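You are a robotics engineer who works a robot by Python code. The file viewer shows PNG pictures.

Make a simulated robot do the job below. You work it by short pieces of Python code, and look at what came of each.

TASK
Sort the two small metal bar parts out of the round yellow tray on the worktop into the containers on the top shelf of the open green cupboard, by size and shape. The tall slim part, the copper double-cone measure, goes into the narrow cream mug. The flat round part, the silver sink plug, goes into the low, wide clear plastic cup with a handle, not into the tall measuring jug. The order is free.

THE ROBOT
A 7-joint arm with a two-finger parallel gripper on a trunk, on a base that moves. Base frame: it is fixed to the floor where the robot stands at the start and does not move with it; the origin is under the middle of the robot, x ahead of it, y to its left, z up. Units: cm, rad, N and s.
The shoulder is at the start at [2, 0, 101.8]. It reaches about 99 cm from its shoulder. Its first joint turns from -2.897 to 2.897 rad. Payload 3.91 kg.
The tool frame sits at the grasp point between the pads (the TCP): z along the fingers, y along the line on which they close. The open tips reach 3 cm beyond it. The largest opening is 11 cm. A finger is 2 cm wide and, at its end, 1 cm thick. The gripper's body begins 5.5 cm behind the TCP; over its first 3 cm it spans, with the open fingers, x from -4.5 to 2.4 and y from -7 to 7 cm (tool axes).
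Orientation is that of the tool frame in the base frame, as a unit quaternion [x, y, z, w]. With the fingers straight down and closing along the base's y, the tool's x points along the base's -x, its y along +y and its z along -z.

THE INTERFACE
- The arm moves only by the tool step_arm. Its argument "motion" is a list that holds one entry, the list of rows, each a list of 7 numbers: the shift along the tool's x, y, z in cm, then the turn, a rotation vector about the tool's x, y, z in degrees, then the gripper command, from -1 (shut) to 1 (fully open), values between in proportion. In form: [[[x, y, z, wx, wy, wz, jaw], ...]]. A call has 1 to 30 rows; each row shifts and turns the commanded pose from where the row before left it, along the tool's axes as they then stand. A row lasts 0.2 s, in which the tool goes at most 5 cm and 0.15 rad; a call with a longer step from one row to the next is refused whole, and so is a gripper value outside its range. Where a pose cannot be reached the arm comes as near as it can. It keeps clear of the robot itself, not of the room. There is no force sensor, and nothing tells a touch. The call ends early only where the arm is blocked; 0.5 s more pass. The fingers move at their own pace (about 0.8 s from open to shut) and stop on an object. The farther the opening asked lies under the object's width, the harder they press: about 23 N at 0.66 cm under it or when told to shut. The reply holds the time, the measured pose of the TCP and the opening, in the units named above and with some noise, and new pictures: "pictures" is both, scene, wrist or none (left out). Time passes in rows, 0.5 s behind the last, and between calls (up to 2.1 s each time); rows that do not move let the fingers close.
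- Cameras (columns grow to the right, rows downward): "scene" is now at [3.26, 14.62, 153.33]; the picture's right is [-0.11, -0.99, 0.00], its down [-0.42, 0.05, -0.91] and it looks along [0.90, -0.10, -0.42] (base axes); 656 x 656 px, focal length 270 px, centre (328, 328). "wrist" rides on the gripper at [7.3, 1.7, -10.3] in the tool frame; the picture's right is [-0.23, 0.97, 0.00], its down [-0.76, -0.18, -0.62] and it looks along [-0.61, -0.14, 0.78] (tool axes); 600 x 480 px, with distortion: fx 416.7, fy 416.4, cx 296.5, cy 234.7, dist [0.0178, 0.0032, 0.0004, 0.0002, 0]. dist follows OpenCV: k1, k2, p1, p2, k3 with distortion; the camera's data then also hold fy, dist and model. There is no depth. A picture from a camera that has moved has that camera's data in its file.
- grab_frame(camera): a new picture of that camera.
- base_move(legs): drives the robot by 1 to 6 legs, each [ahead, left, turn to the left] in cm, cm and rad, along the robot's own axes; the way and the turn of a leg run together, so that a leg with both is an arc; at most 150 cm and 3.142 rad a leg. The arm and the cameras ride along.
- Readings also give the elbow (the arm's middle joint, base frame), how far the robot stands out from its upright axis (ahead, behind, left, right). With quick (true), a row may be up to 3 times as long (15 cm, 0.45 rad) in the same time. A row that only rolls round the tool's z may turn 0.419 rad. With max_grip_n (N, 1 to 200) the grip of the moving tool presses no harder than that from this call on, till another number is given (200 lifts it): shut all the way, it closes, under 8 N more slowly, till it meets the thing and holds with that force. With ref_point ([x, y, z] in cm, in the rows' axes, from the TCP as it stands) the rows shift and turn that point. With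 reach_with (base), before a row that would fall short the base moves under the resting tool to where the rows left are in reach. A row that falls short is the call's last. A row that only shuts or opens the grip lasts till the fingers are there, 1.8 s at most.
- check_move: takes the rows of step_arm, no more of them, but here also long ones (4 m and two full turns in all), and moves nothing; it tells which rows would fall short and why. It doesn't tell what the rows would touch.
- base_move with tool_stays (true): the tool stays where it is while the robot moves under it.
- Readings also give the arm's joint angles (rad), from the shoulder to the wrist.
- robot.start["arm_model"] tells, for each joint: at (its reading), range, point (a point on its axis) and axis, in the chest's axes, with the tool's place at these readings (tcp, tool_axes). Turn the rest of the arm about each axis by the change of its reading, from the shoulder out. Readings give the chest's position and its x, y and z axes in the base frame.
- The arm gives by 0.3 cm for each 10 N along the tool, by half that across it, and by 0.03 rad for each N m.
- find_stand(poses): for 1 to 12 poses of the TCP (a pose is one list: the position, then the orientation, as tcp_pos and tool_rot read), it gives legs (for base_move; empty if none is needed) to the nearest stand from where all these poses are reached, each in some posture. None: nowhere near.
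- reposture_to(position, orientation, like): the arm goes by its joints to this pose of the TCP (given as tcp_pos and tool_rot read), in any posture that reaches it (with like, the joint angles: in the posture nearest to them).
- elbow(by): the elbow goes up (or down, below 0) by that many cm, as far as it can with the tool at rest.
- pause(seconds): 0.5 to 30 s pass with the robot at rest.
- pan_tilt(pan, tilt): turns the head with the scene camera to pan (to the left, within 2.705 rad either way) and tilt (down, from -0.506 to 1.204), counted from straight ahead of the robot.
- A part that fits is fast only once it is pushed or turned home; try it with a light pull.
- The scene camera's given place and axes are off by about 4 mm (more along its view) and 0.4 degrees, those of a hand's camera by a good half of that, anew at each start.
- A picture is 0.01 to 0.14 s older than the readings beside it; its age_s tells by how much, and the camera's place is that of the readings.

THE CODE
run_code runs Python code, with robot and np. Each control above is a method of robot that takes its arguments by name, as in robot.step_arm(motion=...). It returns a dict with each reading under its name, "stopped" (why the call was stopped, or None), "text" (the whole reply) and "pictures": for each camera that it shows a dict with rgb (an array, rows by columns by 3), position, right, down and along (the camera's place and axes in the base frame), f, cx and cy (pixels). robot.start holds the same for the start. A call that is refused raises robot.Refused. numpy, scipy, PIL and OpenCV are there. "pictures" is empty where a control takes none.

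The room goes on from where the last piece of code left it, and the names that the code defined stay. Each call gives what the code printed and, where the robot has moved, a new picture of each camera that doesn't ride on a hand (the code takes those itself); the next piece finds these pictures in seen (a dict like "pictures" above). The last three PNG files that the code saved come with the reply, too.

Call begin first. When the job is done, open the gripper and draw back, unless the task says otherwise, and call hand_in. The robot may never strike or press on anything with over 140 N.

Request:
begin()

```text
The code runs in /workdir/runs/start0.
clock: 0.0
tcp_pos: [27.88, -36.08, 112.83]
tool_rot: [0.0, 1.0, 0.0, 0.0]
width: 11.01
joint angles: [0.904, 0.019, -0.044, 1.808, 0.0, 1.314, -0.949]
elbow: [4.89, -3.68, 139.78]
robot x, y, heading: [-0.16, 0.36, 0.003]
stands out: [33.3, 32.4, 37.3, 43.0]
chest position: [0.01, 0.09, 101.71]
chest axes: [[1.0, 0.0, 0.0], [0.0, 1.0, 0.0], [0.0, 0.0, 1.0]]
head pan, tilt: [-0.112, 0.438]
at 0 s; pictures: scene
```

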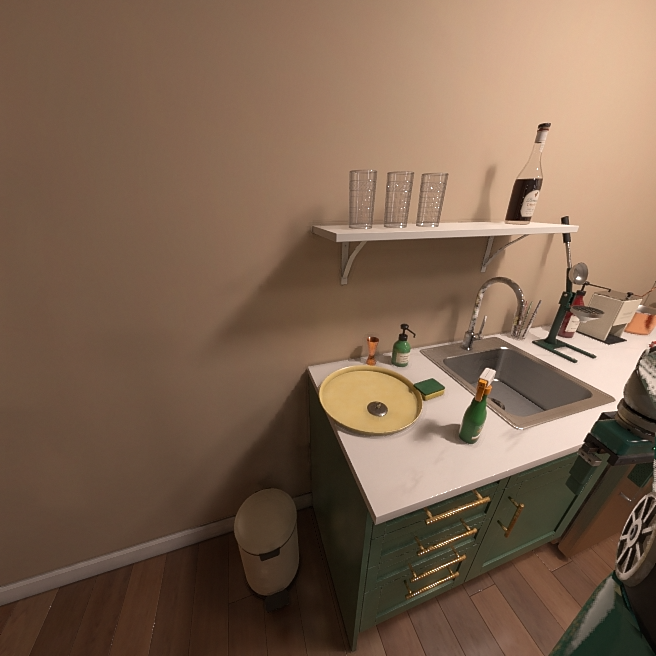

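```python
from PIL import Image
import cv2, json
print({k:v for k,v in robot.start.items() if k not in ('pictures','text')})
p=robot.start['pictures']['scene']
print({k:v for k,v in p.items() if k!='rgb'})
def save(p,name,crop=None,s=1):
    a=p['rgb'] if isinstance(p,dict) else p
    im=Image.fromarray(np.asarray(a).astype(np.uint8))
    if crop: im=im.crop(crop)
    if s!=1: im=im.resize((int(im.width*s),int(im.height*s)),Image.LANCZOS)
    im.save(name)
save(p,'a.png',(290,300,510,480),4)
S0=p
r=robot.pan_tilt(pan=-1.2,tilt=0.35); S1=r['pictures']['scene']; save(S1,'b.png')
r=robot.pan_tilt(pan=-2.4,tilt=0.35); S2=r['pictures']['scene']; save(S2,'c.png')
r=robot.pan_tilt(pan=1.3,tilt=0.35); S3=r['pictures']['scene']
```

```text
{'stopped': None, 'clock': 0.0, 'tcp_pos': [27.88, -36.08, 112.83], 'tool_rot': [0.0, 1.0, 0.0, 0.0], 'width': 11.01, 'joint angles': [0.904, 0.019, -0.044, 1.808, 0.0, 1.314, -0.949], 'elbow': [4.89, -3.68, 139.78], 'robot x, y, heading': [-0.16, 0.36, 0.003], 'stands out': [33.3, 32.4, 37.3, 43.0], 'chest position': [0.01, 0.09, 101.71], 'chest axes': [[1.0, 0.0, 0.0], [0.0, 1.0, 0.0], [0.0, 0.0, 1.0]], 'head pan, tilt': [-0.112, 0.438], 'arm_model': {'at': [0.9046, 0.0185, -0.04433, 1.80816, 0.0007, 1.31493, -0.94911], 'range': [[-2.86234, 2.86234], [-1.46608, 2.05949], [-2.56563, 2.56563], [0.03491, 2.56563], [-2.86234, 2.86234], [-2.00713, 2.00713], [-3.00197, 3.00197]], 'point': [[2.0, 0.0, -17.31], [2.0, 0.0, 0.0], [2.13, -0.17, 11.39], [4.74, -3.77, 37.91], [12.54, -14.65, 38.49], [27.87, -36.05, 31.61], [27.87, -36.05, 24.61]], 'axis': [[0.0, 0.0, -1.0], [0.7861, 0.618, 0.0], [0.0114, -0.0145, 0.9998], [0.8128, 0.5826, -0.0008], [0.5635, -0.7864, -0.253], [0.8129, 0.5824, -0.0001], [0.0, -0.0002, -1.0]], 'slides': [False, False, False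, False, False, False, False], 'tcp': [27.87, -36.05, 11.11], 'tool_axes': [[-1.0, 0.0, 0.0], [0.0, 1.0, -0.0002], [0.0, -0.0002, -1.0]]}}
{'position': array([  3.26,  14.62, 153.33]), 'right': array([-0.1116, -0.9938,  0.    ]), 'down': array([-0.4221,  0.0474, -0.9053]), 'along': array([ 0.8996, -0.101 , -0.4248]), 'f': 270.1, 'cx': 328.0, 'cy': 328.0, 'age_s': 0.039}
at 7 s; pictures: scene, a.png, b.png, c.png
```

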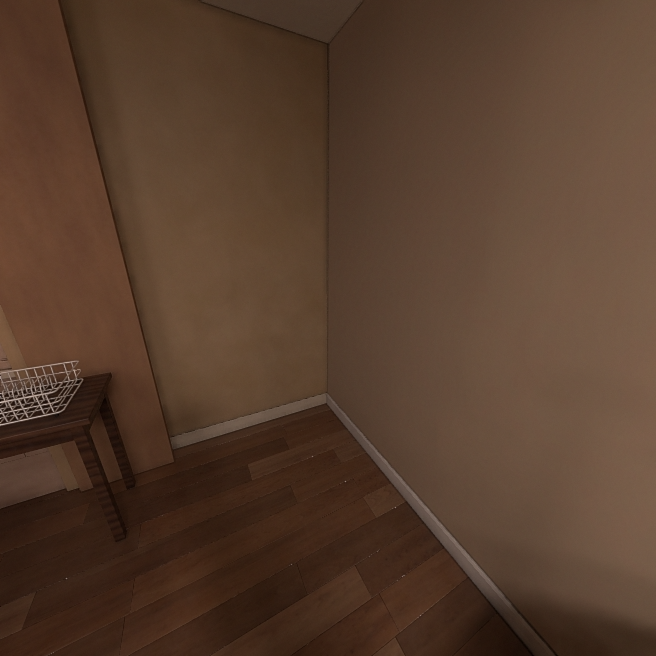

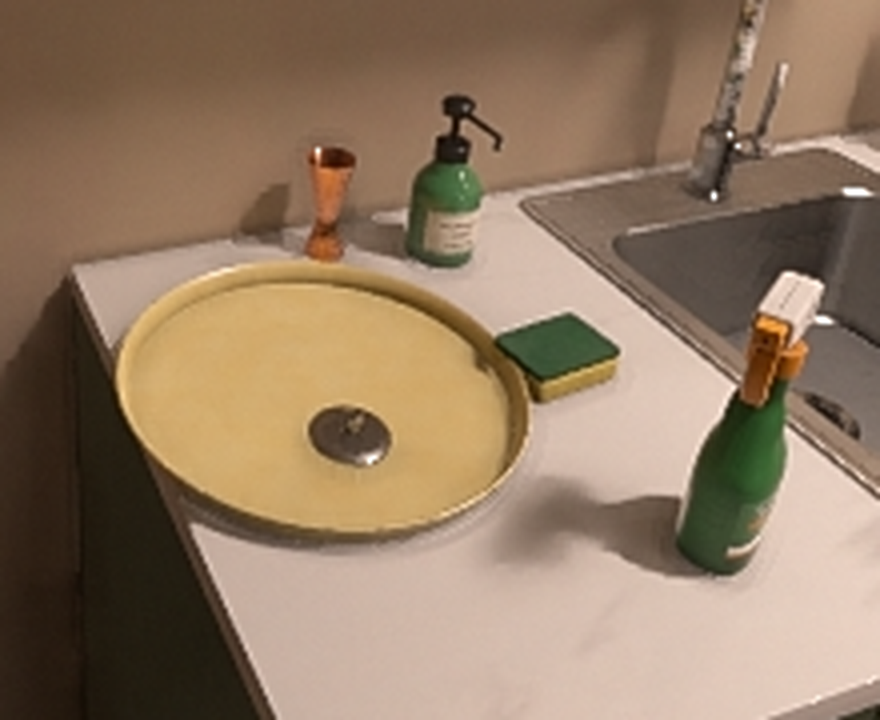

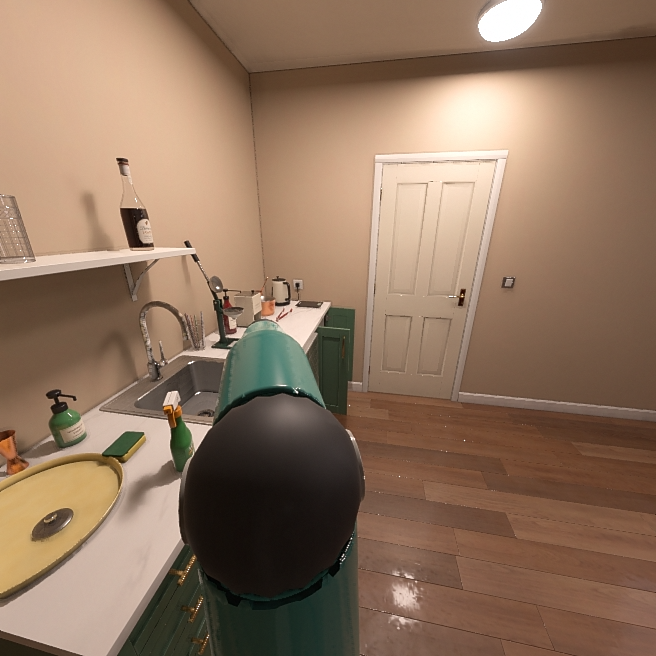

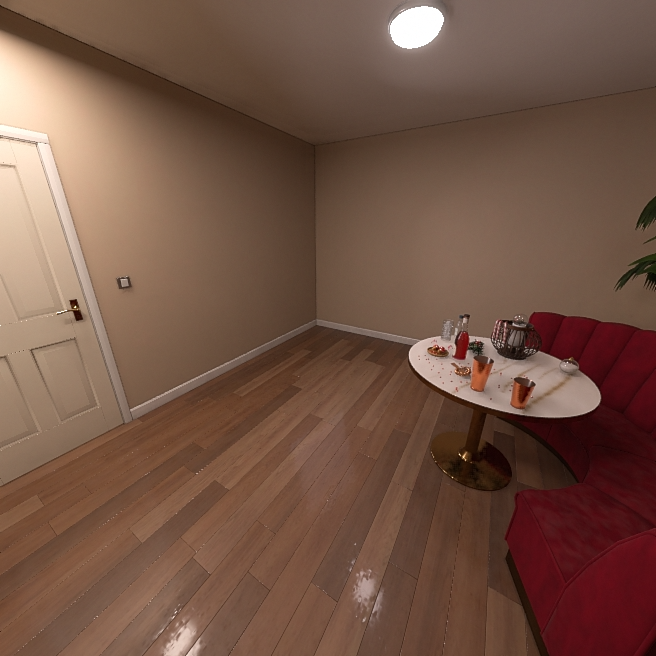

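```python
from scipy.spatial.transform import Rotation as R
np.set_printoptions(precision=2,suppress=True)
def ray(p,u,v):
    if 'dist' in p:
        K=np.array([[p['f'],0,p['cx']],[0,p['fy'],p['cy']],[0,0,1.]])
        x,y=cv2.undistortPoints(np.array([[[u,v]]],float),K,np.array(p['dist'],float))[0,0]
    else:
        x=(u-p['cx'])/p['f'];y=(v-p['cy'])/p['f']
    d=np.array(p['right'])*x+np.array(p['down'])*y+np.array(p['along'])
    return np.array(p['position'],float),d/np.linalg.norm(d)
def onz(p,u,v,z):
    o,d=ray(p,u,v);return o+d*(z-o[2])/d[2]
def proj(p,X):
    X=np.asarray(X,float)-np.array(p['position'])
    x=X@np.array(p['right']);y=X@np.array(p['down']);z=X@np.array(p['along'])
    x=x/z;y=y/z
    if 'dist' in p:
        k1,k2,p1,p2,k3=p['dist'];r2=x*x+y*y;k=1+k1*r2+k2*r2**2+k3*r2**3
        x,y=x*k+2*p1*x*y+p2*(r2+2*x*x),y*k+p1*(r2+2*y*y)+2*p2*x*y
    return np.stack([p['cx']+p['f']*x,p['cy']+p.get('fy',p['f'])*y],-1)
def tri(*obs):
    A=np.zeros((3,3));b=np.zeros(3);L=[]
    for p,u,v in obs:
        o,d=ray(p,u,v);M=np.eye(3)-np.outer(d,d);A+=M;b+=M@o;L.append((o,M))
    X=np.linalg.solve(A,b)
    return X,[round(float(np.linalg.norm(M@(X-o))),2) for o,M in L]
for s in (S0,S1,S2,S3): print(s['position'],s['along'])
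print('floor corner',onz(S0,353,652,0),onz(S0,313,505,0),onz(S0,0,603,0),onz(S0,556,541,0))
for z in (85,90,95):
    print(z,[onz(S0,u,v,z) for u,v in [(308,367),(375,518),(580,445),(377,409),(371,364),(468,440)]], onz(S1,331,302,z))
print(onz(S1,363,391,0),onz(S1,656,421,0),onz(S2,316,323,0),onz(S3,328,401,0))
print(tri((S0,377,409),(S1,52,523)))
save(S1,'a.png',(220,250,400,430),5)
```

```text
[  3.26  14.62 153.33] [ 0.9  -0.1  -0.42]
[ -2.58   6.87 154.14] [ 0.34 -0.87 -0.34]
[-12.93   9.27 154.14] [-0.69 -0.64 -0.34]
[ -3.49  24.74 154.14] [ 0.25  0.9  -0.34]
floor corner [42.13  0.8   0.  ] [98.02 12.4   0.  ] [ 72.19 146.04   0.  ] [  66.89 -106.91    0.  ]
85 [array([107.43,  12.09,  85.  ]), array([40.8 , -0.87, 85.  ]), array([ 54.5 , -69.66,  85.  ]), array([ 77.13, -11.59,  85.  ]), array([106.68, -17.06,  85.  ]), array([ 60.19, -36.31,  85.  ])] [  90.48 -240.16   85.  ]
90 [array([99.81, 12.28, 90.  ]), array([38.05,  0.27, 90.  ]), array([ 50.75, -63.49,  90.  ]), array([71.73, -9.67, 90.  ]), array([ 99.11, -14.74,  90.  ]), array([ 56.03, -32.59,  90.  ])] [  83.75 -222.29   90.  ]
95 [array([92.19, 12.46, 95.  ]), array([35.31,  1.4 , 95.  ]), array([ 47.  , -57.33,  95.  ]), array([66.32, -7.75, 95.  ]), array([ 91.54, -12.42,  95.  ]), array([ 51.86, -28.86,  95.  ])] [  77.02 -204.43   95.  ]
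[  49.62 -224.58    0.  ] [-194.93 -271.13    0.  ] [-325.94 -307.37    0.  ] [ 54.53 234.71   0.  ]
(array([71.8 , -9.79, 90.42]), [0.4, 0.4])
at 7 s; pictures: a.png
```

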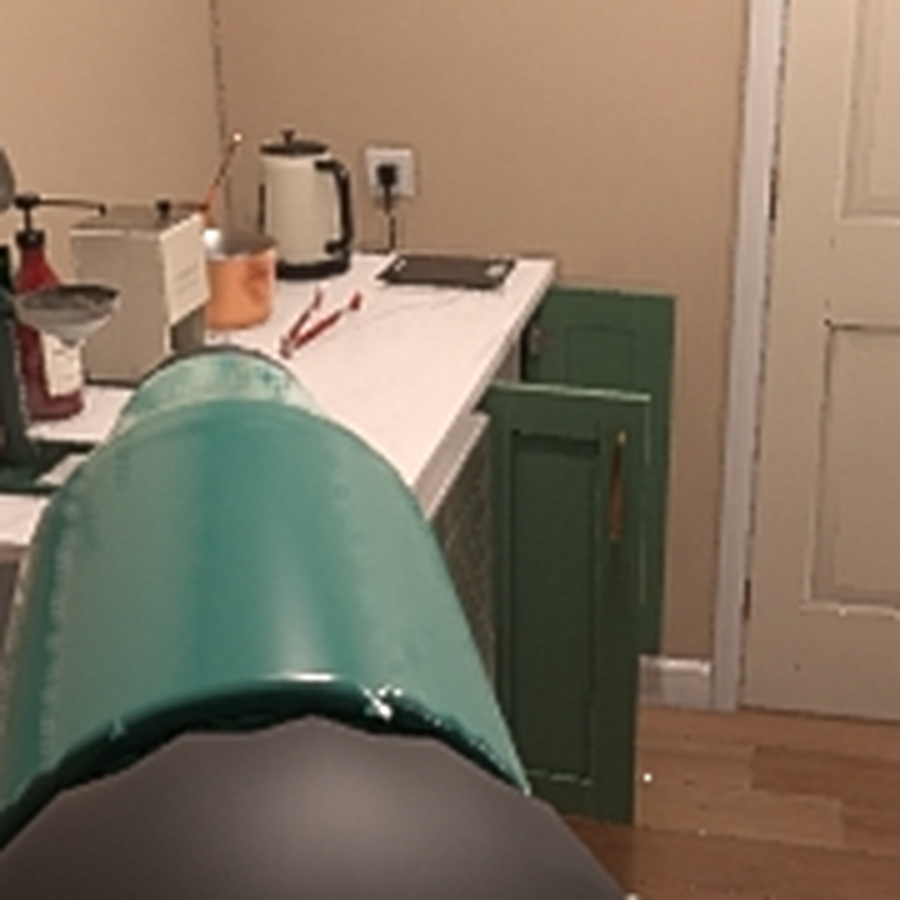

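```python
TH=0.2
A_=np.array([np.cos(TH),np.sin(TH),0]);L_=np.array([-np.sin(TH),np.cos(TH),0]);Z_=np.array([0,0,1.])
RM=np.stack([A_,L_,Z_],1)
def room(X): return np.asarray(X)@RM
def base(X): return RM@np.asarray(X,float)
for n,X in [('sofa',onz(S2,508,565,0)),('sofa2',onz(S2,548,655,0)),('table',onz(S2,470,465,0)),('tableedge',onz(S2,408,360,75)),('door1 bottom',onz(S1,347,414,0)),('door1 bottom',onz(S1,347,414,10)),('door1 top',onz(S1,349,329,86)),('door1 hinge',onz(S1,318,327,86)),('door2 top',onz(S1,355,309,86)),('wall',onz(S1,363,391,0)),('wall',onz(S1,656,421,0)),('c',onz(S0,375,518,90)),('c',onz(S0,580,445,90)),('c',onz(S1,331,302,90)),('c',onz(S0,308,367,90))]:
    print(n,room(X))
r=robot.pan_tilt(pan=-2.0,tilt=0.9); save(r['pictures']['scene'],'a.png')
r=robot.pan_tilt(pan=2.7,tilt=0.7); S4=r['pictures']['scene']
```

```text
sofa [-128.12   43.43    0.  ]
sofa2 [-101.1   56.1   -0. ]
table [-184.6    21.87    0.  ]
tableedge [-170.71  -25.02   75.  ]
door1 bottom [  16.15 -191.15    0.  ]
door1 bottom [  15.02 -178.28   10.  ]
door1 top [  15.18 -175.99   86.  ]
door1 hinge [  38.17 -176.31   86.  ]
door2 top [  14.97 -228.73   86.  ]
wall [   4.02 -229.96    0.  ]
wall [-244.9 -227.     0. ]
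c [37.35 -7.3  90.  ]
c [ 37.13 -72.31  90.  ]
c [  37.92 -234.5    90.  ]
c [100.26  -7.8   90.  ]
at 14 s; pictures: scene, a.png
```

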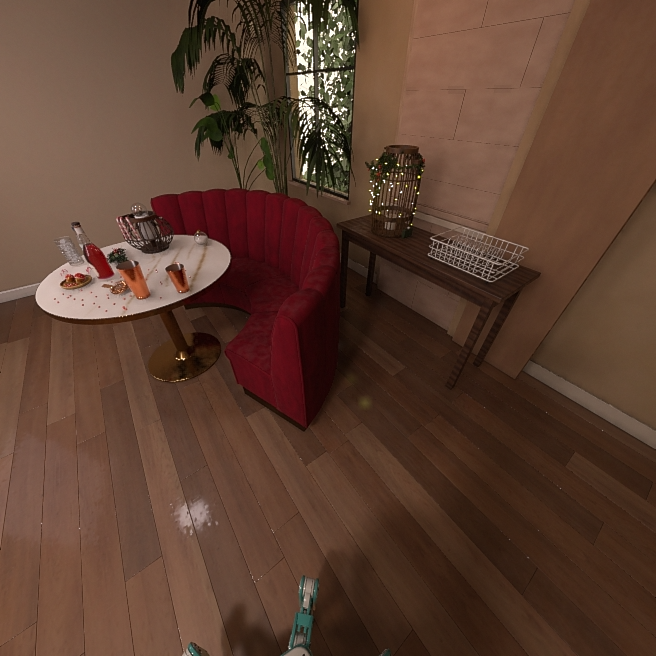

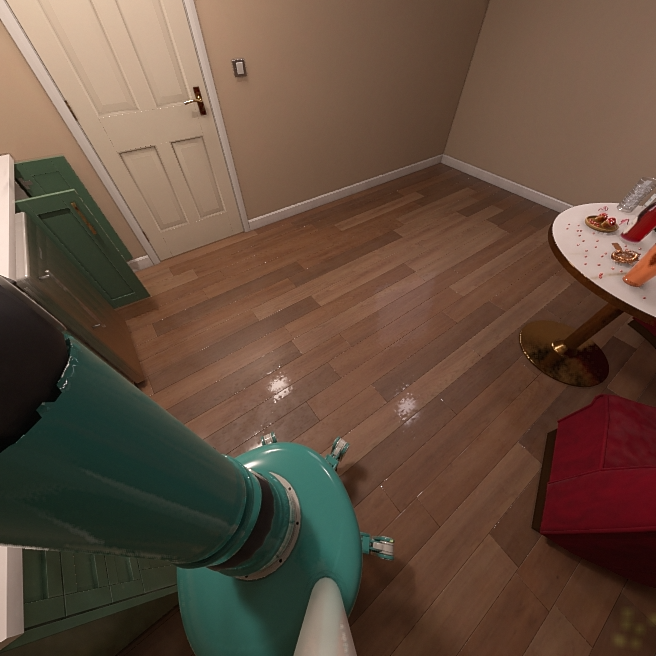

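```python
ST=dict(r)
def upd(r):
    global ST
    ST=dict(r)
    if r.get('stopped'): print('STOPPED',r['stopped'])
    return r
def bpose():
    x,y,h=ST['robot x, y, heading'];q=room([x,y,0]);return np.array([q[0],q[1],h-TH])
def leg_to(a,l,frm=None):
    b=bpose() if frm is None else frm
    d=np.array([a-b[0],l-b[1]]);h=b[2]
    return [float(d[0]*np.cos(h)+d[1]*np.sin(h)),float(-d[0]*np.sin(h)+d[1]*np.cos(h)),0.]
def status():
    Rt=R.from_quat(ST['tool_rot']).as_matrix()
    print('t',ST['clock'],'base(room)',bpose(),'tcp(room)',room(ST['tcp_pos']),'w',ST['width'],'\n tool x,y,z (room)',room(Rt[:,0]),room(Rt[:,1]),room(Rt[:,2]),'\n q',ST['joint angles'],'elbow(room)',room(ST['elbow']),'out',ST['stands out'])
upd(robot.pan_tilt(pan=-0.3,tilt=0.6))
upd(robot.base_move(legs=[leg_to(-35,-10),[0,0,0.2]]))
status()
upd(robot.base_move(legs=[leg_to(-45,-110)]))
status(); S5=ST['pictures']['scene'];save(S5,'a.png')
upd(robot.base_move(legs=[leg_to(-55,-175)]))
status()
upd(robot.pan_tilt(pan=-0.3,tilt=0.7)); S6=ST['pictures']['scene']
```

```text
t 23.9 base(room) [-34.33 -11.08   0.01] tcp(room) [ -6.02 -46.91 112.94] w 11.01 
 tool x,y,z (room) [-1.   -0.01  0.  ] [-0.01  1.    0.  ] [-0.  0. -1.] 
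 q [0.904, 0.019, -0.044, 1.808, 0.0, 1.314, -0.948] elbow(room) [-29.73 -14.96 139.73] out [33.3, 31.8, 37.1, 43.0]
t 36.8 base(room) [ -43.44 -110.33    0.03] tcp(room) [ -14.48 -145.25  112.91] w 11.01 
 tool x,y,z (room) [-1.   -0.03  0.  ] [-0.03  1.    0.  ] [-0.  0. -1.] 
 q [0.904, 0.019, -0.045, 1.808, 0.0, 1.316, -0.949] elbow(room) [ -39.18 -113.63  139.82] out [33.3, 31.9, 37.1, 43.1]
t 45.5 base(room) [ -55.48 -176.6     0.04] tcp(room) [ -26.37 -211.3   112.77] w 11.01 
 tool x,y,z (room) [-1.   -0.03  0.  ] [-0.03  1.    0.  ] [-0.  0. -1.] 
 q [0.904, 0.019, -0.045, 1.808, 0.0, 1.316, -0.949] elbow(room) [ -50.57 -180.16  139.85] out [33.3, 33.0, 37.3, 43.0]
at 47 s; pictures: scene, a.png
```

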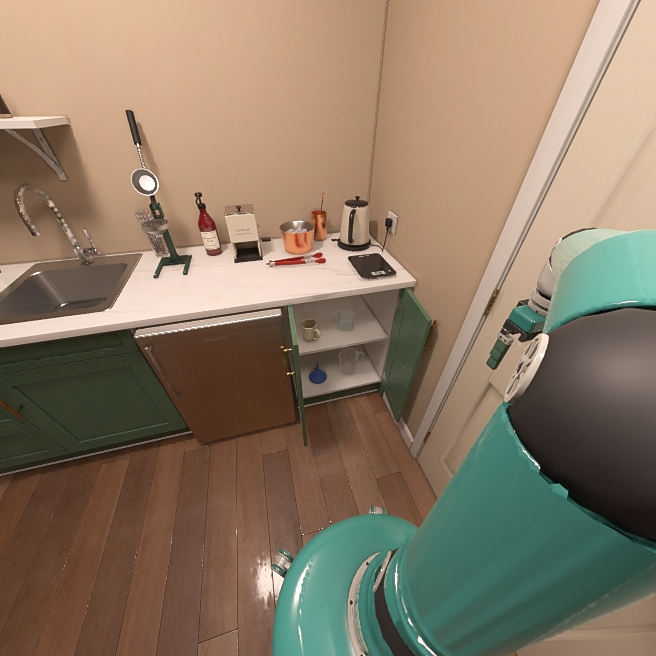

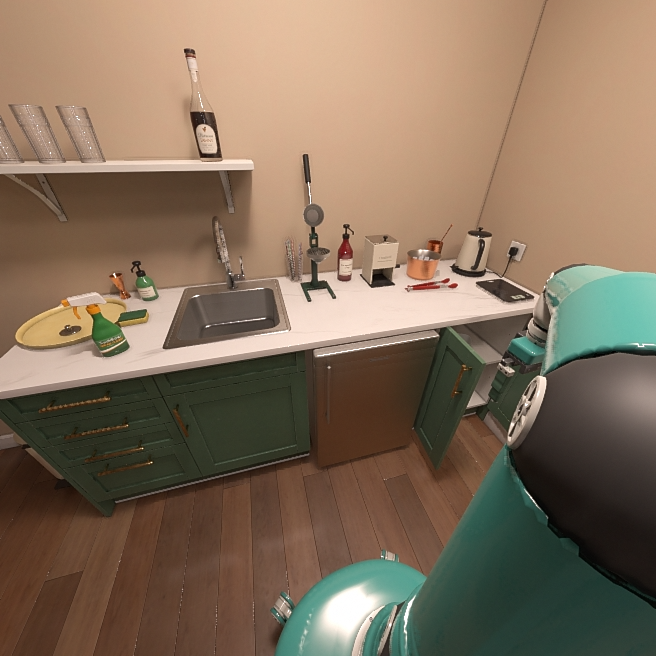

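```python
save(S6,'a.png',(270,270,450,450),5)
def ona(p,u,v,a):
    o,d=ray(p,u,v);o=room(o);d=room(d);return o+d*(a-o[0])/d[0]
print(room(S6['position']))
for n,u,v in [('corner',417,283),('edge',288,300),('edge',100,328)]: print(n,room(onz(S6,u,v,90)))
print('wall',room(onz(S6,415,457,0)),room(onz(S6,437,497,0)))
for n,u,v in [('shelf L',301,353),('shelf R',387,337),('bottom L',304,397),('bottom R',380,380)]: print(n,ona(S6,u,v,40),ona(S6,u,v,43))
```

```text
[ -53.53 -163.    150.99]
corner [  36.06 -227.64   90.  ]
edge [  37.66 -171.06   90.  ]
edge [  37.54 -104.67   90.  ]
wall [   0.2  -227.49    0.  ] [ -20.46 -228.2     0.  ]
shelf L [  40.   -174.62   56.72] [  43.   -175.     53.69]
shelf R [  40.   -220.29   56.52] [  43.   -222.12   53.49]
bottom L [  40.   -174.05   21.17] [  43.  -174.4   17. ]
bottom R [  40.   -221.04   21.24] [  43.   -222.91   17.08]
at 47 s; pictures: a.png
```

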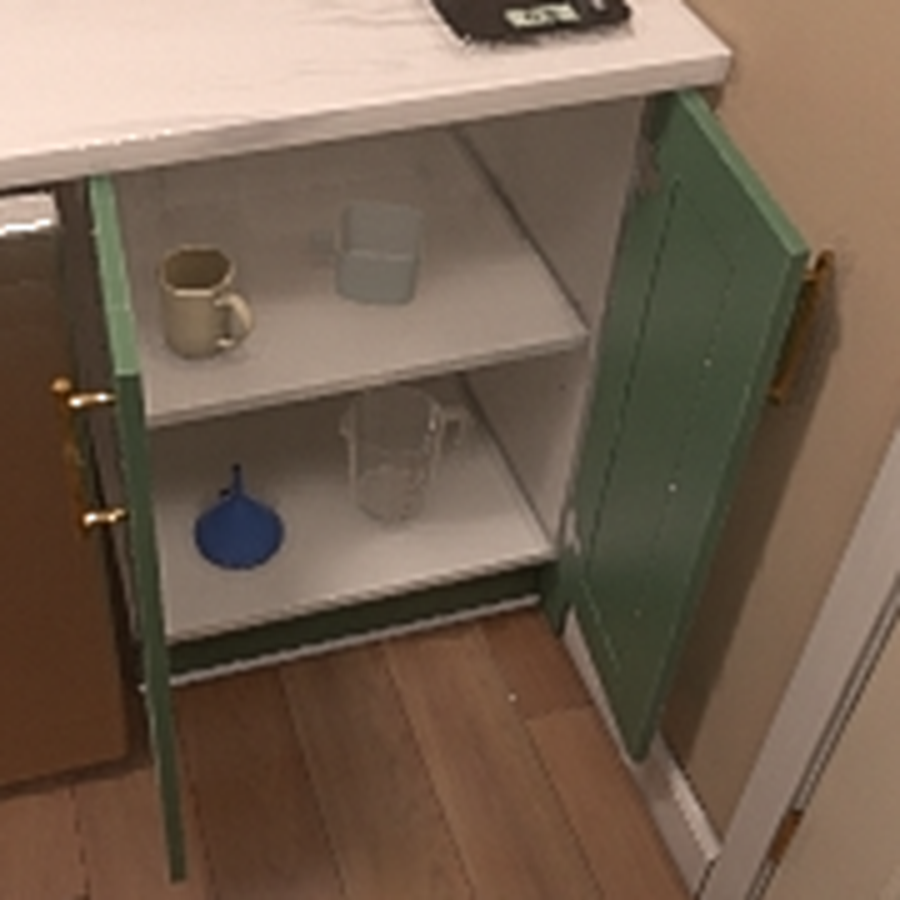

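```python
from scipy.optimize import least_squares
AM=robot.start['arm_model']
Q0=np.array(AM['at']);RNG=np.array(AM['range']);PT=np.array(AM['point']);AX=np.array(AM['axis']);AX/=np.linalg.norm(AX,axis=1)[:,None]
T0=np.array(AM['tcp']);R0=R.from_matrix(np.array(AM['tool_axes']).T).as_matrix()
def fk(q):
    Rc=np.eye(3);tc=np.zeros(3);P=[]
    for i in range(7):
        P.append(Rc@PT[i]+tc)
        Ri=R.from_rotvec(AX[i]*(q[i]-Q0[i])).as_matrix()
        tc=Rc@(PT[i]-Ri@PT[i])+tc;Rc=Rc@Ri
    return Rc@T0+tc,Rc@R0,np.array(P)
def Rz(h): return R.from_rotvec([0,0,h]).as_matrix()
def fkr(q,b):
    t,Rt,P=fk(q);M=Rz(b[2]);o=np.array([b[0],b[1],101.75])
    return M@t+o,M@Rt,P@M.T+o
def toolR(pitch,yaw=0,up=True,roll=0):
    # room axes; pitch deg below the horizontal; camera up or down
    p=np.radians(pitch);z=np.array([np.cos(p),0,-np.sin(p)]);x=np.array([np.sin(p),0,np.cos(p)])*(1 if up else -1)
    return Rz(np.radians(yaw))@np.stack([x,np.cross(z,x),z],1)@Rz(np.radians(roll))
def ik(pos,Rt,b,q0,w=0.02):
    def f(q):
        t,Rq,P=fkr(q,b)
        return np.r_[t-pos,30*R.from_matrix(Rq@Rt.T).as_rotvec(),w*(q-q0)]
    s=least_squares(f,np.clip(q0,RNG[:,0]+.02,RNG[:,1]-.02),bounds=(RNG[:,0]+.01,RNG[:,1]-.01))
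    return s.x,np.linalg.norm(s.fun[:6])
def iks(pos,Rt,b,n=25,seed=0):
    rg=np.random.default_rng(seed);out=[]
    for i in range(n):
        q0=rg.uniform(RNG[:,0],RNG[:,1])*0.7;q0[0]*=.5
        q,e=ik(np.array(pos,float),Rt,b,q0)
        if e<0.1: out.append((np.min(np.minimum(q-RNG[:,0],RNG[:,1]-q)),q))
    out.sort(key=lambda x:-x[0]);return out
print(fkr(ST['joint angles'],bpose())[0],room(ST['tcp_pos']))
for pos,pit,b in [((50,-183,70),25,(-25,-185,0)),((20,-197,72),0,(-50,-180,0)),((94,-34,97),25,(2,-34,0))]:
    print(pos)
    for m,q in iks(pos,toolR(pit),b)[:8]:
        P=fkr(q,b)[2];print(round(m,2),q,'elb',P[3],'wr',P[5])
```

```text
[ -26.11 -211.41  112.84] [ -26.34 -211.31  112.75]
(50, -183, 70)
0.66 [-0.67  1.4  -0.82  1.64 -0.01 -0.74 -2.23] elb [   8.53 -163.78  105.56] wr [  31.42 -183.     78.66]
0.64 [-0.68  1.41 -0.84  1.64 -0.01 -0.74 -2.2 ] elb [   8.29 -163.34  105.03] wr [  31.42 -183.     78.66]
0.63 [-0.7   1.43 -0.86  1.64 -0.01 -0.74 -2.16] elb [   8.03 -162.89  104.46] wr [  31.42 -183.     78.66]
0.62 [-0.7   1.44 -0.87  1.64 -0.02 -0.74 -2.15] elb [   7.92 -162.71  104.22] wr [  31.42 -183.     78.66]
0.59 [ 0.66  1.47  0.91  1.63  0.07 -0.8   2.09] elb [   9.01 -205.79  103.05] wr [  31.42 -183.     78.66]
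0.58 [ 0.48  1.3   0.65  1.63  0.07 -0.79  2.42] elb [  11.32 -200.12  108.99] wr [  31.42 -183.     78.66]
0.54 [ 0.69  1.52  0.96  1.63  0.06 -0.81  2.01] elb [   8.38 -206.77  101.48] wr [  31.42 -183.     78.66]
0.42 [ 0.77  1.64  1.09  1.63  0.06 -0.82  1.82] elb [   6.66 -208.65   97.26] wr [  31.42 -183.     78.66]
(20, -197, 72)
0.56 [-0.29  1.5  -0.75  1.66  0.17 -1.41 -2.41] elb [ -10.75 -171.55  101.39] wr [  -0.5 -197.    72. ]
0.52 [ 1.02  1.54  0.8   1.66  2.35  0.96 -0.55] elb [ -25.71 -210.97  100.03] wr [  -0.5 -197.    72. ]
0.51 [-0.34  1.55 -0.8   1.66  0.22 -1.4  -2.35] elb [ -11.18 -170.04   99.86] wr [  -0.5 -197.    72. ]
0.46 [ 1.07  1.6   0.87  1.66 -0.83 -0.91  2.53] elb [ -27.29 -211.88   98.03] wr [  -0.5 -197.    72. ]
0.43 [ 1.04  1.56  0.82  1.66 -0.81 -0.94  2.57] elb [ -26.24 -211.3    99.38] wr [  -0.5 -197.    72. ]
0.43 [ 0.89  1.43  0.64  1.66  2.43  1.07 -0.41] elb [ -22.25 -208.13  103.93] wr [  -0.5 -197.    72. ]
0.41 [ 1.12  1.65  0.92  1.66 -0.86 -0.86  2.47] elb [ -28.64 -212.46   96.21] wr [  -0.5 -197.    72. ]
0.31 [ 1.18  1.75  1.01  1.66 -0.89 -0.78  2.38] elb [ -30.78 -212.97   93.08] wr [  -0.5 -197.    72. ]
(94, -34, 97)
1.01 [-0.25  1.03 -0.5   1.05 -1.3  -0.2  -1.47] elb [ 37.81 -27.42 118.26] wr [ 75.42 -34.   105.66]
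1.01 [-0.07  0.98 -0.13  1.05 -1.19 -0.05 -1.85] elb [ 37.74 -32.27 119.58] wr [ 75.42 -34.   105.66]
1.01 [-0.18  1.   -0.35  1.05 -1.32 -0.14 -1.57] elb [ 37.77 -29.39 118.99] wr [ 75.42 -34.   105.66]
1.01 [ 0.18  1.01  0.36  1.05 -1.82  0.15 -1.59] elb [ 37.77 -38.83 118.93] wr [ 75.42 -34.   105.66]
1.01 [ 0.28  1.05  0.57  1.05  1.28 -0.23  1.43] elb [ 37.83 -41.5  117.81] wr [ 75.42 -34.   105.66]
1.0 [-0.29  1.05 -0.58  1.05  1.86  0.24  1.72] elb [ 37.84 -26.34 117.73] wr [ 75.42 -34.   105.66]
1.0 [ 0.29  1.06  0.6   1.05 -1.87  0.24 -1.73] elb [ 37.84 -41.86 117.61] wr [ 75.42 -34.   105.66]
0.99 [ 0.31  1.07  0.64  1.05  1.26 -0.26  1.39] elb [ 37.86 -42.37 117.31] wr [ 75.42 -34.   105.66]
at 47 s; pictures: none, as the robot has not moved
```

```python
def quat(Rr): return R.from_matrix(RM@Rr).as_quat().tolist()
def cur(): return room(ST['tcp_pos']),RM.T@R.from_quat(ST['tool_rot']).as_matrix()
def showpath(q1,n=8):
    q0=np.array(ST['joint angles']);b=bpose()
    for s in np.linspace(0,1,n):
        t,Rt,P=fkr(q0+(q1-q0)*s,b);print('tcp',t,'cam',t+Rt@[7.3,1.7,-10.3],'wr',P[5],'el',P[3])
pos=np.array([3,-195,85.]);Rt=toolR(5)
q,e=ik(pos,Rt,bpose(),np.array([-0.3,1.3,-0.7,1.8,0.1,-1.3,-2.4]));print(q,e)
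showpath(q)
```

```text
[-0.33  1.15 -0.89  2.18 -0.13 -1.57 -2.35] 9.903902779437886e-06
tcp [ -26.11 -211.41  112.84] cam [ -33.46 -210.03  123.16] wr [ -26.08 -211.42  133.34] el [ -50.57 -180.17  139.66]
tcp [ -19.14 -215.76  103.81] cam [ -27.59 -214.65  113.28] wr [ -21.14 -212.15  123.89] el [ -45.62 -183.76  138.42]
tcp [ -12.92 -217.83   95.8 ] cam [ -21.95 -217.15  104.77] wr [ -17.18 -210.63  114.52] el [ -39.75 -185.43  136.25]
tcp [  -7.62 -217.8    89.58] cam [ -16.83 -217.6    98.37] wr [ -14.75 -207.62  105.88] el [ -33.62 -185.    133.25]
tcp [  -3.14 -215.64   85.57] cam [ -12.32 -215.85   94.4 ] wr [ -13.97 -203.98   98.5 ] el [ -27.93 -182.52  129.5 ]
tcp [   0.48 -211.15   83.79] cam [  -8.65 -211.65   92.66] wr [ -14.54 -200.44   92.75] el [ -23.32 -178.26  125.11]
tcp [   2.8  -204.17   83.82] cam [  -6.47 -205.03   92.51] wr [ -15.9  -197.43   88.83] el [ -20.27 -172.67  120.22]
tcp [   3. -195.   85.] cam [  -6.62 -196.7    93.17] wr [ -17.42 -195.     86.79] el [ -19.1  -166.33  114.93]
at 47 s; pictures: none, as the robot has not moved
```

```python
def rows_to(wps,jaw,step=4.0,astep=0.12,start=None):
    p,Rc=cur() if start is None else start
    rows=[]
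    for (p1,R1) in wps:
        p1=np.array(p1,float);R1=Rc if R1 is None else R1
        rv=R.from_matrix(Rc.T@R1).as_rotvec()
        n=max(1,int(np.ceil(max(np.linalg.norm(p1-p)/step,np.linalg.norm(rv)/astep))))
        dp=(p1-p)/n
        for i in range(n):
            rows.append([*map(float,Rc.T@dp),*map(float,np.degrees(rv/n)),float(jaw)])
            Rc=Rc@R.from_rotvec(rv/n).as_matrix()
        p=p1
    return rows
JAW=1.0
def move(wps,jaw=None,step=4.0,astep=0.12,pics='wrist',**kw):
    global JAW
    if jaw is not None: JAW=jaw
    rows=rows_to(wps,JAW,step,astep)
    for i in range(0,len(rows),30):
        last=i+30>=len(rows)
        a=dict(motion=[rows[i:i+30]],**kw)
        if last and pics: a['pictures']=pics
        r=upd(robot.step_arm(**a))
        if r['stopped']: print(r['text']);break
    return r
def grab(c='wrist'):
    return robot.grab_frame(camera=c)['pictures'][c]
r=move([((-12,-180,105),None)],pics=None);status()
pos=np.array([0,-185,88.]);Rt=toolR(5)
q,e=ik(pos,Rt,bpose(),np.array([-0.4,1.15,-0.8,2.1,0.1,-1.3,-2.4]));print(q,e)
showpath(q)
```

```text
t 48.8 base(room) [ -55.48 -176.6     0.04] tcp(room) [ -12.01 -180.16  105.31] w 11.01 
 tool x,y,z (room) [-1.   -0.03  0.  ] [-0.03  1.   -0.  ] [-0. -0. -1.] 
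 q [0.485, -0.003, 0.358, 2.028, -0.002, 1.119, -0.127] elbow(room) [ -49.77 -176.75  139.85] out [48.0, 33.0, 37.3, 37.4]
[-0.59  0.99 -0.88  2.39 -0.02 -1.49 -2.44] 7.195188509138551e-06
tcp [ -12.14 -180.02  105.24] cam [ -19.48 -178.62  115.56] wr [ -12.09 -179.97  125.74] el [ -49.64 -176.8   139.75]
tcp [  -6.65 -181.6    97.78] cam [ -15.82 -182.52  106.57] wr [ -10.34 -181.64  117.95] el [ -44.54 -178.42  138.84]
tcp [  -2.79 -183.21   90.79] cam [ -12.76 -185.94   98.23] wr [  -9.89 -182.25  109.99] el [ -39.28 -178.43  137.16]
tcp [  -0.51 -185.09   85.15] cam [ -10.48 -189.15   91.96] wr [ -10.82 -182.41  102.67] el [ -34.34 -176.85  134.8 ]
tcp [   0.57 -187.01   81.77] cam [  -8.9  -191.79   88.84] wr [ -12.87 -182.63   96.62] el [ -30.13 -173.85  131.86]
tcp [   0.95 -188.29   81.25] cam [  -7.95 -192.82   89.16] wr [ -15.52 -183.19   92.34] el [ -27.01 -169.7   128.43]
tcp [   0.87 -187.91   83.57] cam [  -7.95 -191.2    92.15] wr [ -18.2  -184.09   90.06] el [ -25.23 -164.76  124.61]
tcp [   0. -185.   88.] cam [  -9.62 -186.7    96.17] wr [ -20.42 -185.     89.79] el [ -24.92 -159.42  120.48]
at 49 s; pictures: scene
```

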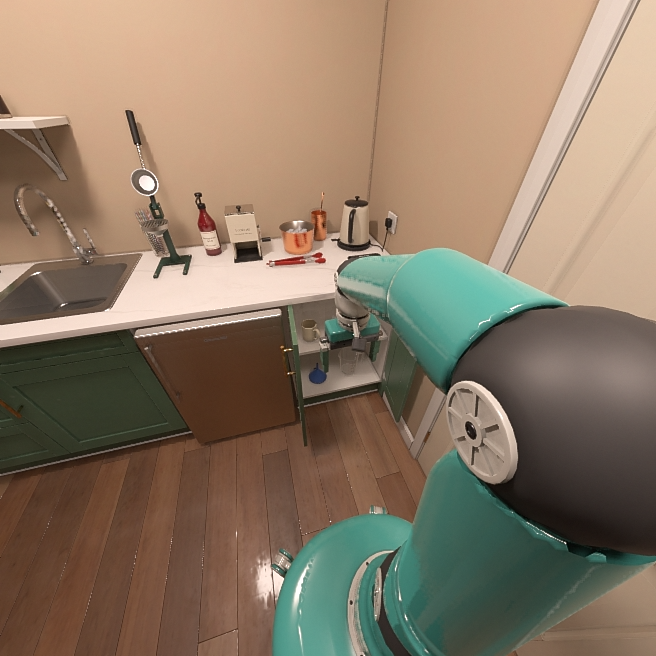

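```python
r=upd(robot.reposture_to(position=base(pos).tolist(),orientation=quat(Rt),like=q.tolist()));status()
W0=grab();save(W0,'a.png',s=1.5)
print({k:v for k,v in W0.items() if k!='rgb'})
```

```text
t 53.1 base(room) [ -55.48 -176.59    0.04] tcp(room) [   0.08 -185.01   87.94] w 11.01 
 tool x,y,z (room) [ 0.09 -0.    1.  ] [-0. -1. -0.] [ 1.   -0.   -0.09] 
 q [-0.581, 0.986, -0.874, 2.389, -0.031, -1.499, -2.445] elbow(room) [ -24.4  -159.6   120.61] out [58.2, 33.0, 37.3, 37.4]
{'position': array([  27.73, -184.79,   96.09]), 'right': array([ 0.17, -0.96, -0.23]), 'down': array([-0.71,  0.04, -0.7 ]), 'along': array([ 0.68,  0.28, -0.67]), 'f': 416.7, 'cx': 296.5, 'cy': 234.7, 'fy': 416.4, 'dist': array([0.02, 0.  , 0.  , 0.  , 0.  ]), 'model': 'radial', 'age_s': 0.031}
at 53 s; pictures: scene, a.png
```

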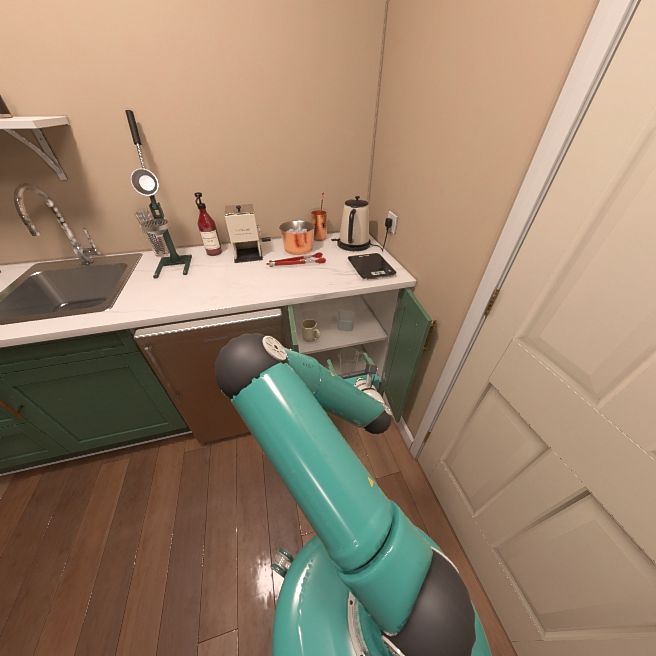

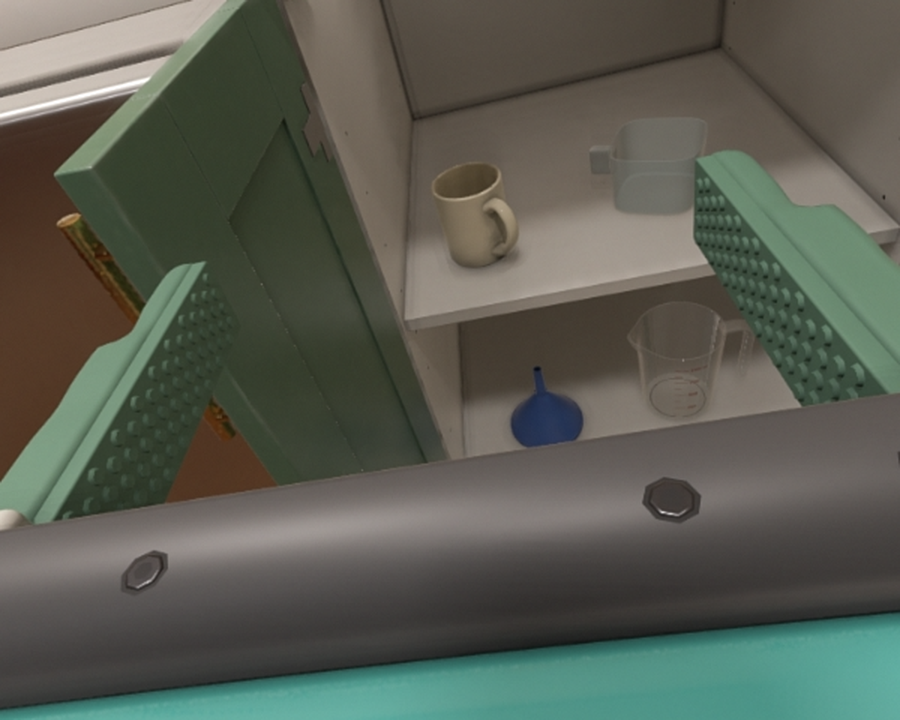

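```python
r=move([((2,-200,82),toolR(0)),((20,-200,70),toolR(0))]);status();W1=grab();save(W1,'a.png',s=2)
r=move([((30,-192,74),toolR(0))]);status();W2=grab();save(W2,'b.png',s=2)
r=move([((30,-203,74),toolR(0))]);status();W3=grab();save(W3,'c.png',s=2)
```

```text
t 55.8 base(room) [ -55.48 -176.59    0.04] tcp(room) [  19.91 -200.02   70.02] w 11.01 
 tool x,y,z (room) [-0.  0.  1.] [-0. -1.  0.] [ 1. -0.  0.] 
 q [-0.045, 1.581, -0.733, 1.34, 0.072, -1.293, -2.431] elbow(room) [ -15.27 -175.87   98.42] out [77.6, 33.0, 37.3, 37.4]
t 56.9 base(room) [ -55.48 -176.6     0.04] tcp(room) [  29.98 -192.08   74.18] w 11.01 
 tool x,y,z (room) [-0. -0.  1.] [-0.01 -1.   -0.  ] [ 1.   -0.01  0.  ] 
 q [-0.117, 1.55, -0.716, 1.117, 0.122, -1.004, -2.485] elbow(room) [ -15.24 -173.12   99.6 ] out [87.9, 33.0, 37.3, 37.4]
t 58.0 base(room) [ -55.48 -176.59    0.04] tcp(room) [  29.75 -202.88   73.9 ] w 11.01 
 tool x,y,z (room) [ 0. -0.  1.] [ 0.01 -1.   -0.  ] [ 1.    0.01 -0.  ] 
 q [0.099, 1.63, -0.761, 0.904, -0.016, -0.991, -2.368] elbow(room) [ -15.94 -181.46   96.69] out [87.4, 33.0, 37.3, 37.4]
at 58 s; pictures: scene, a.png, b.png, c.png
```

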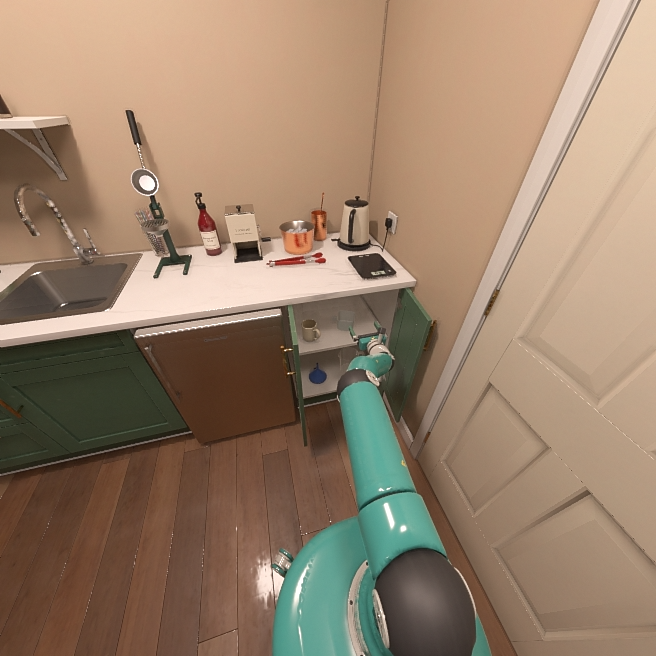

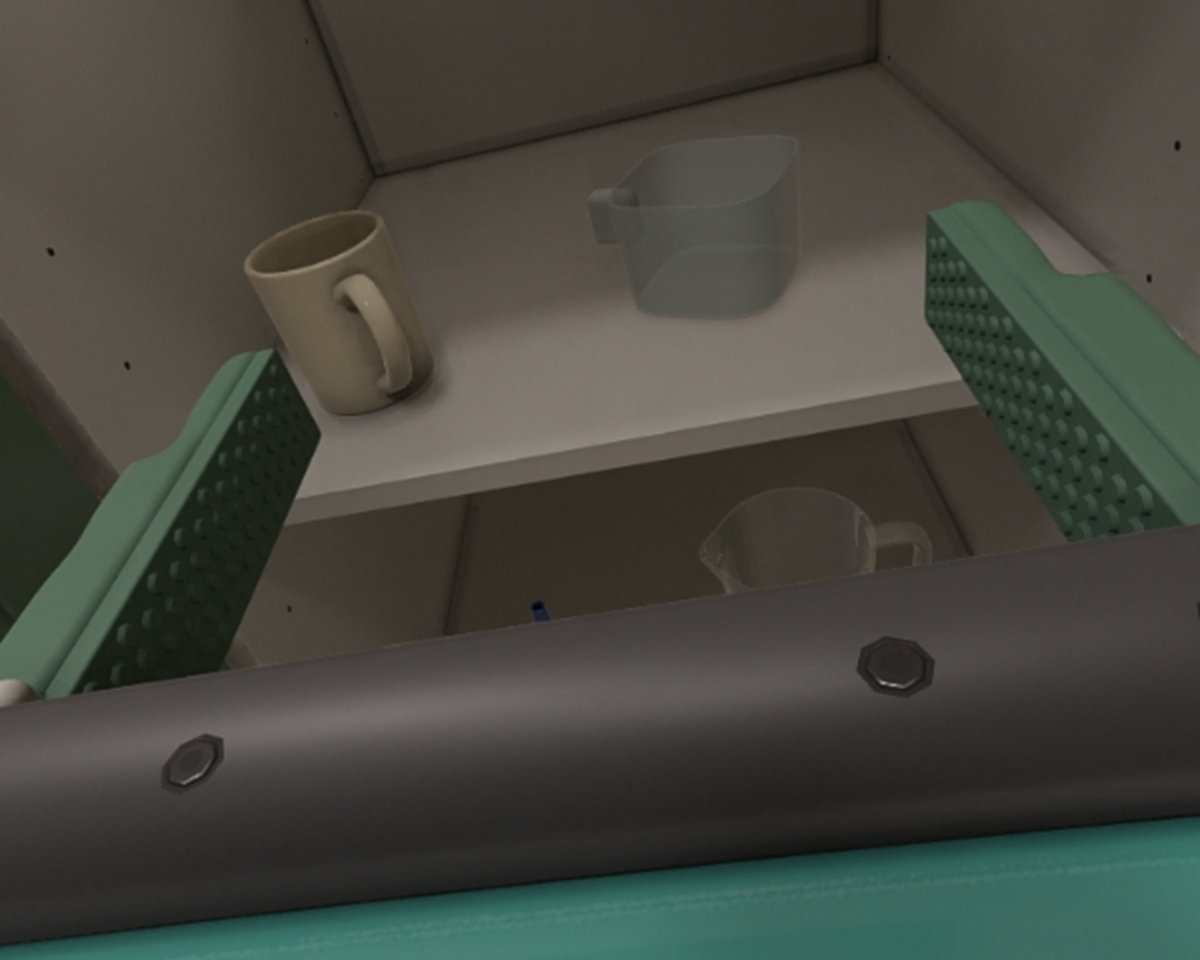

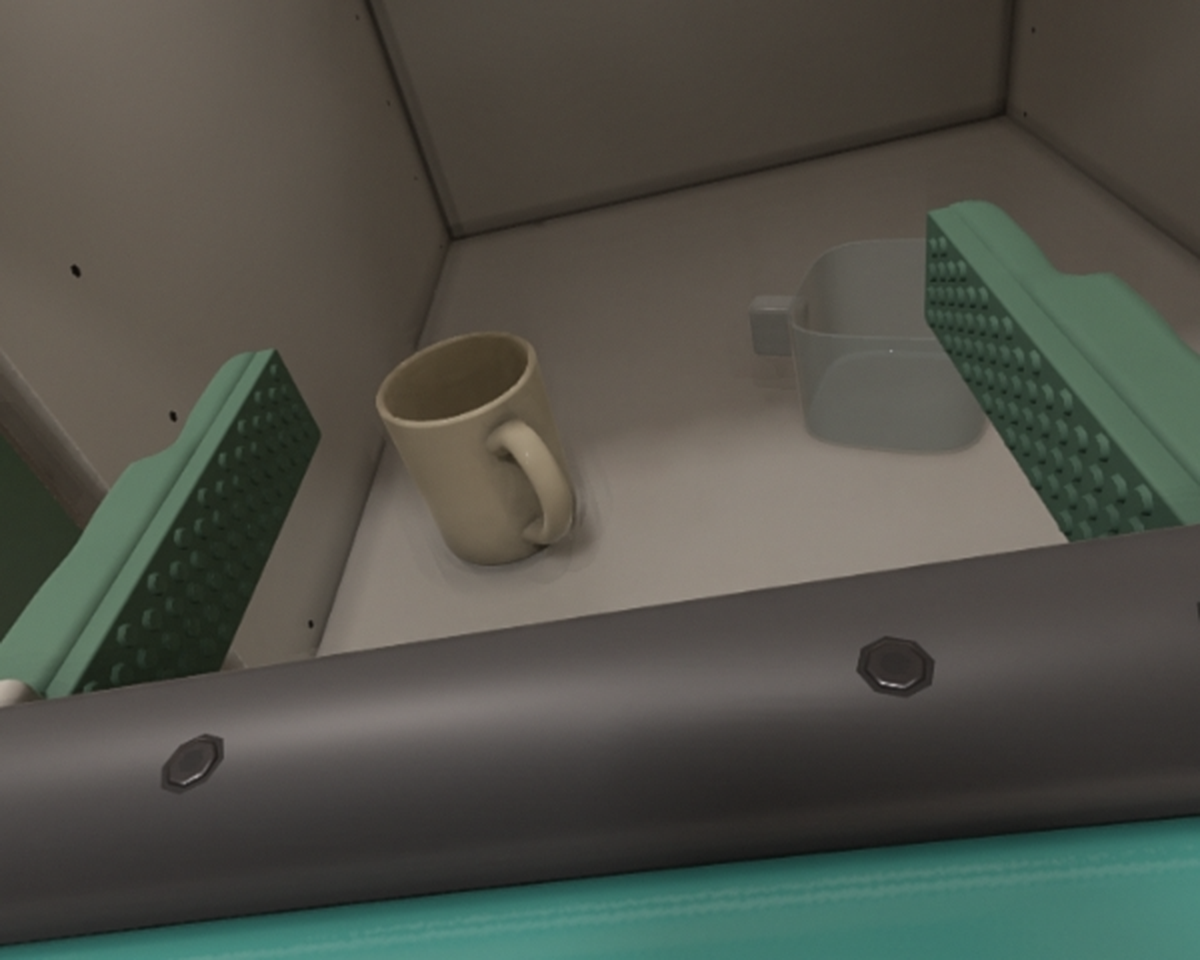

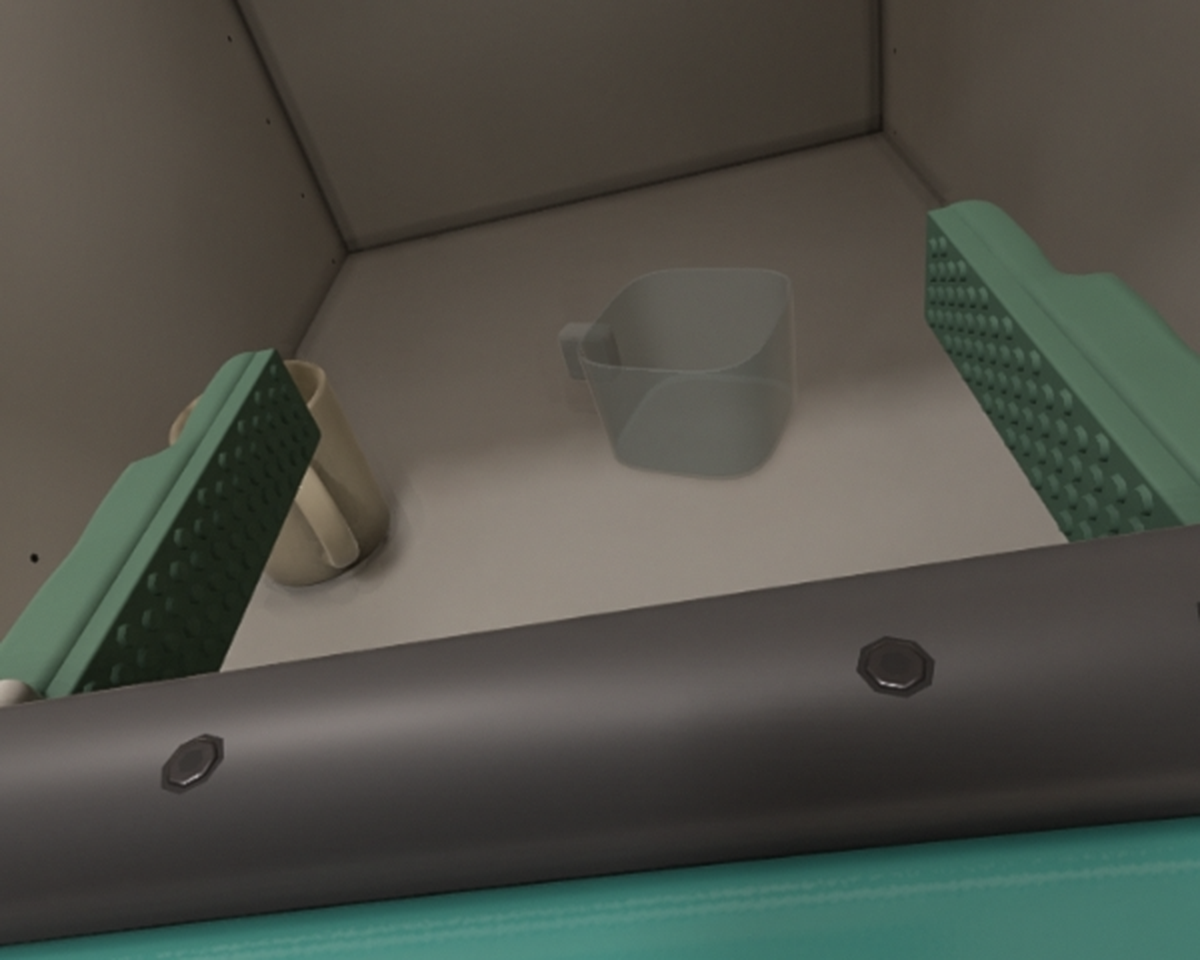

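```python
def h(p,u,v,s=2): return (p,u/s-0.5+0.5/s,v/s-0.5+0.5/s)
def trir(*o):
    X,e=tri(*o);return room(X),e
print('back left',trir(h(W0,414,119,1.5),h(W1,376,176),h(W2,452,238),h(W3,350,251)))
print('back right',trir(h(W0,722,47,1.5),h(W1,877,61),h(W2,1006,113),h(W3,882,130)))
def onzr(p,u,v,z): return room(onz(p,u,v,z))
def fitcircle(obs,x0):
    def f(x):
        res=[]
        for p,u,v in obs:
            X=onzr(p,u,v,x[2]);res.append(np.hypot(*(X[:2]-x[:2]))-x[3])
        return res
    t=np.linspace(0,2*np.pi,720)
    def g(x):
        C=np.c_[x[0]+x[3]*np.cos(t),x[1]+x[3]*np.sin(t),np.full_like(t,x[2])]@RM.T
        return [np.min(np.linalg.norm(proj(p,C)-[u,v],axis=1)) for p,u,v in obs]
    s=least_squares(f,x0);print('px err',np.round(g(s.x),1));return s.x
obs=[h(W1,*a) for a in [(245,265),(270,280),(320,267),(370,240),(384,222),(360,210),(310,217),(270,238)]]+[h(W2,*a) for a in [(376,401),(400,425),(450,424),(510,397),(536,355),(500,332),(440,341),(398,366)]]+[h(W0,*a,1.5) for a in [(432,187),(455,200),(490,186),(502,171),(480,162),(450,167)]]
MUG=fitcircle(obs,[50,-181,62,3.7]);print('mug',MUG)
for z in (52,53,54):
    print(z,'shelf front',onzr(*h(W0,408,320,1.5),z),onzr(*h(W0,895,228,1.5),z),onzr(*h(W1,300,497),z),onzr(*h(W1,960,379),z))
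for z in (58,59,60,61):
    print(z)
    for W,pts in [(W1,[(606,199),(740,203),(798,141),(670,145)]),(W3,[(579,355),(740,366),(790,276),(645,275)])]:
        print([onzr(*h(W,*a),z)[:2] for a in pts])
```

```text
back left (array([  96.82, -173.2 ,   52.95]), [0.15, 0.14, 0.27, 0.2])
back right (array([  97.17, -224.32,   52.39]), [0.23, 0.07, 0.16, 0.15])
px err [1.8 1.6 0.7 0.2 0.3 0.2 1.2 0.4 0.7 1.2 1.2 0.6 1.9 1.6 0.2 0.3 1.9 1.
 2.2 1.1 0.1 0.7]
mug [  54.4  -182.29   62.01    4.11]
52 shelf front [  44.47 -173.21   52.  ] [  44.19 -223.89   52.  ] [  44.37 -179.77   52.  ] [  44.17 -214.42   52.  ]
53 shelf front [  43.24 -173.52   53.  ] [  42.97 -223.05   53.  ] [  42.99 -180.64   53.  ] [  42.8  -213.92   53.  ]
54 shelf front [  42.02 -173.82   54.  ] [  41.75 -222.2    54.  ] [  41.61 -181.52   54.  ] [  41.43 -213.42   54.  ]
58
[array([  61.91, -198.37]), array([  56.64, -206.16]), array([  64.45, -210.93]), array([  69.36, -203.04])]
[array([  59.78, -198.25]), array([  55.47, -206.65]), array([  63.65, -210.6 ]), array([  67.77, -202.37])]
59
[array([  59.19, -198.55]), array([  54.19, -205.93]), array([  61.59, -210.46]), array([  66.25, -202.97])]
[array([  58.06, -198.53]), array([  53.93, -206.57]), array([  61.76, -210.35]), array([  65.71, -202.48])]
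60
[array([  56.47, -198.73]), array([  51.75, -205.71]), array([  58.74, -209.98]), array([  63.14, -202.91])]
[array([  56.34, -198.81]), array([  52.39, -206.49]), array([  59.87, -210.1 ]), array([  63.64, -202.58])]
61
[array([  53.75, -198.91]), array([  49.3 , -205.48]), array([  55.88, -209.51]), array([  60.03, -202.85])]
[array([  54.61, -199.09]), array([  50.86, -206.41]), array([  57.98, -209.85]), array([  61.58, -202.68])]
at 58 s; pictures: none, as the robot has not moved
```

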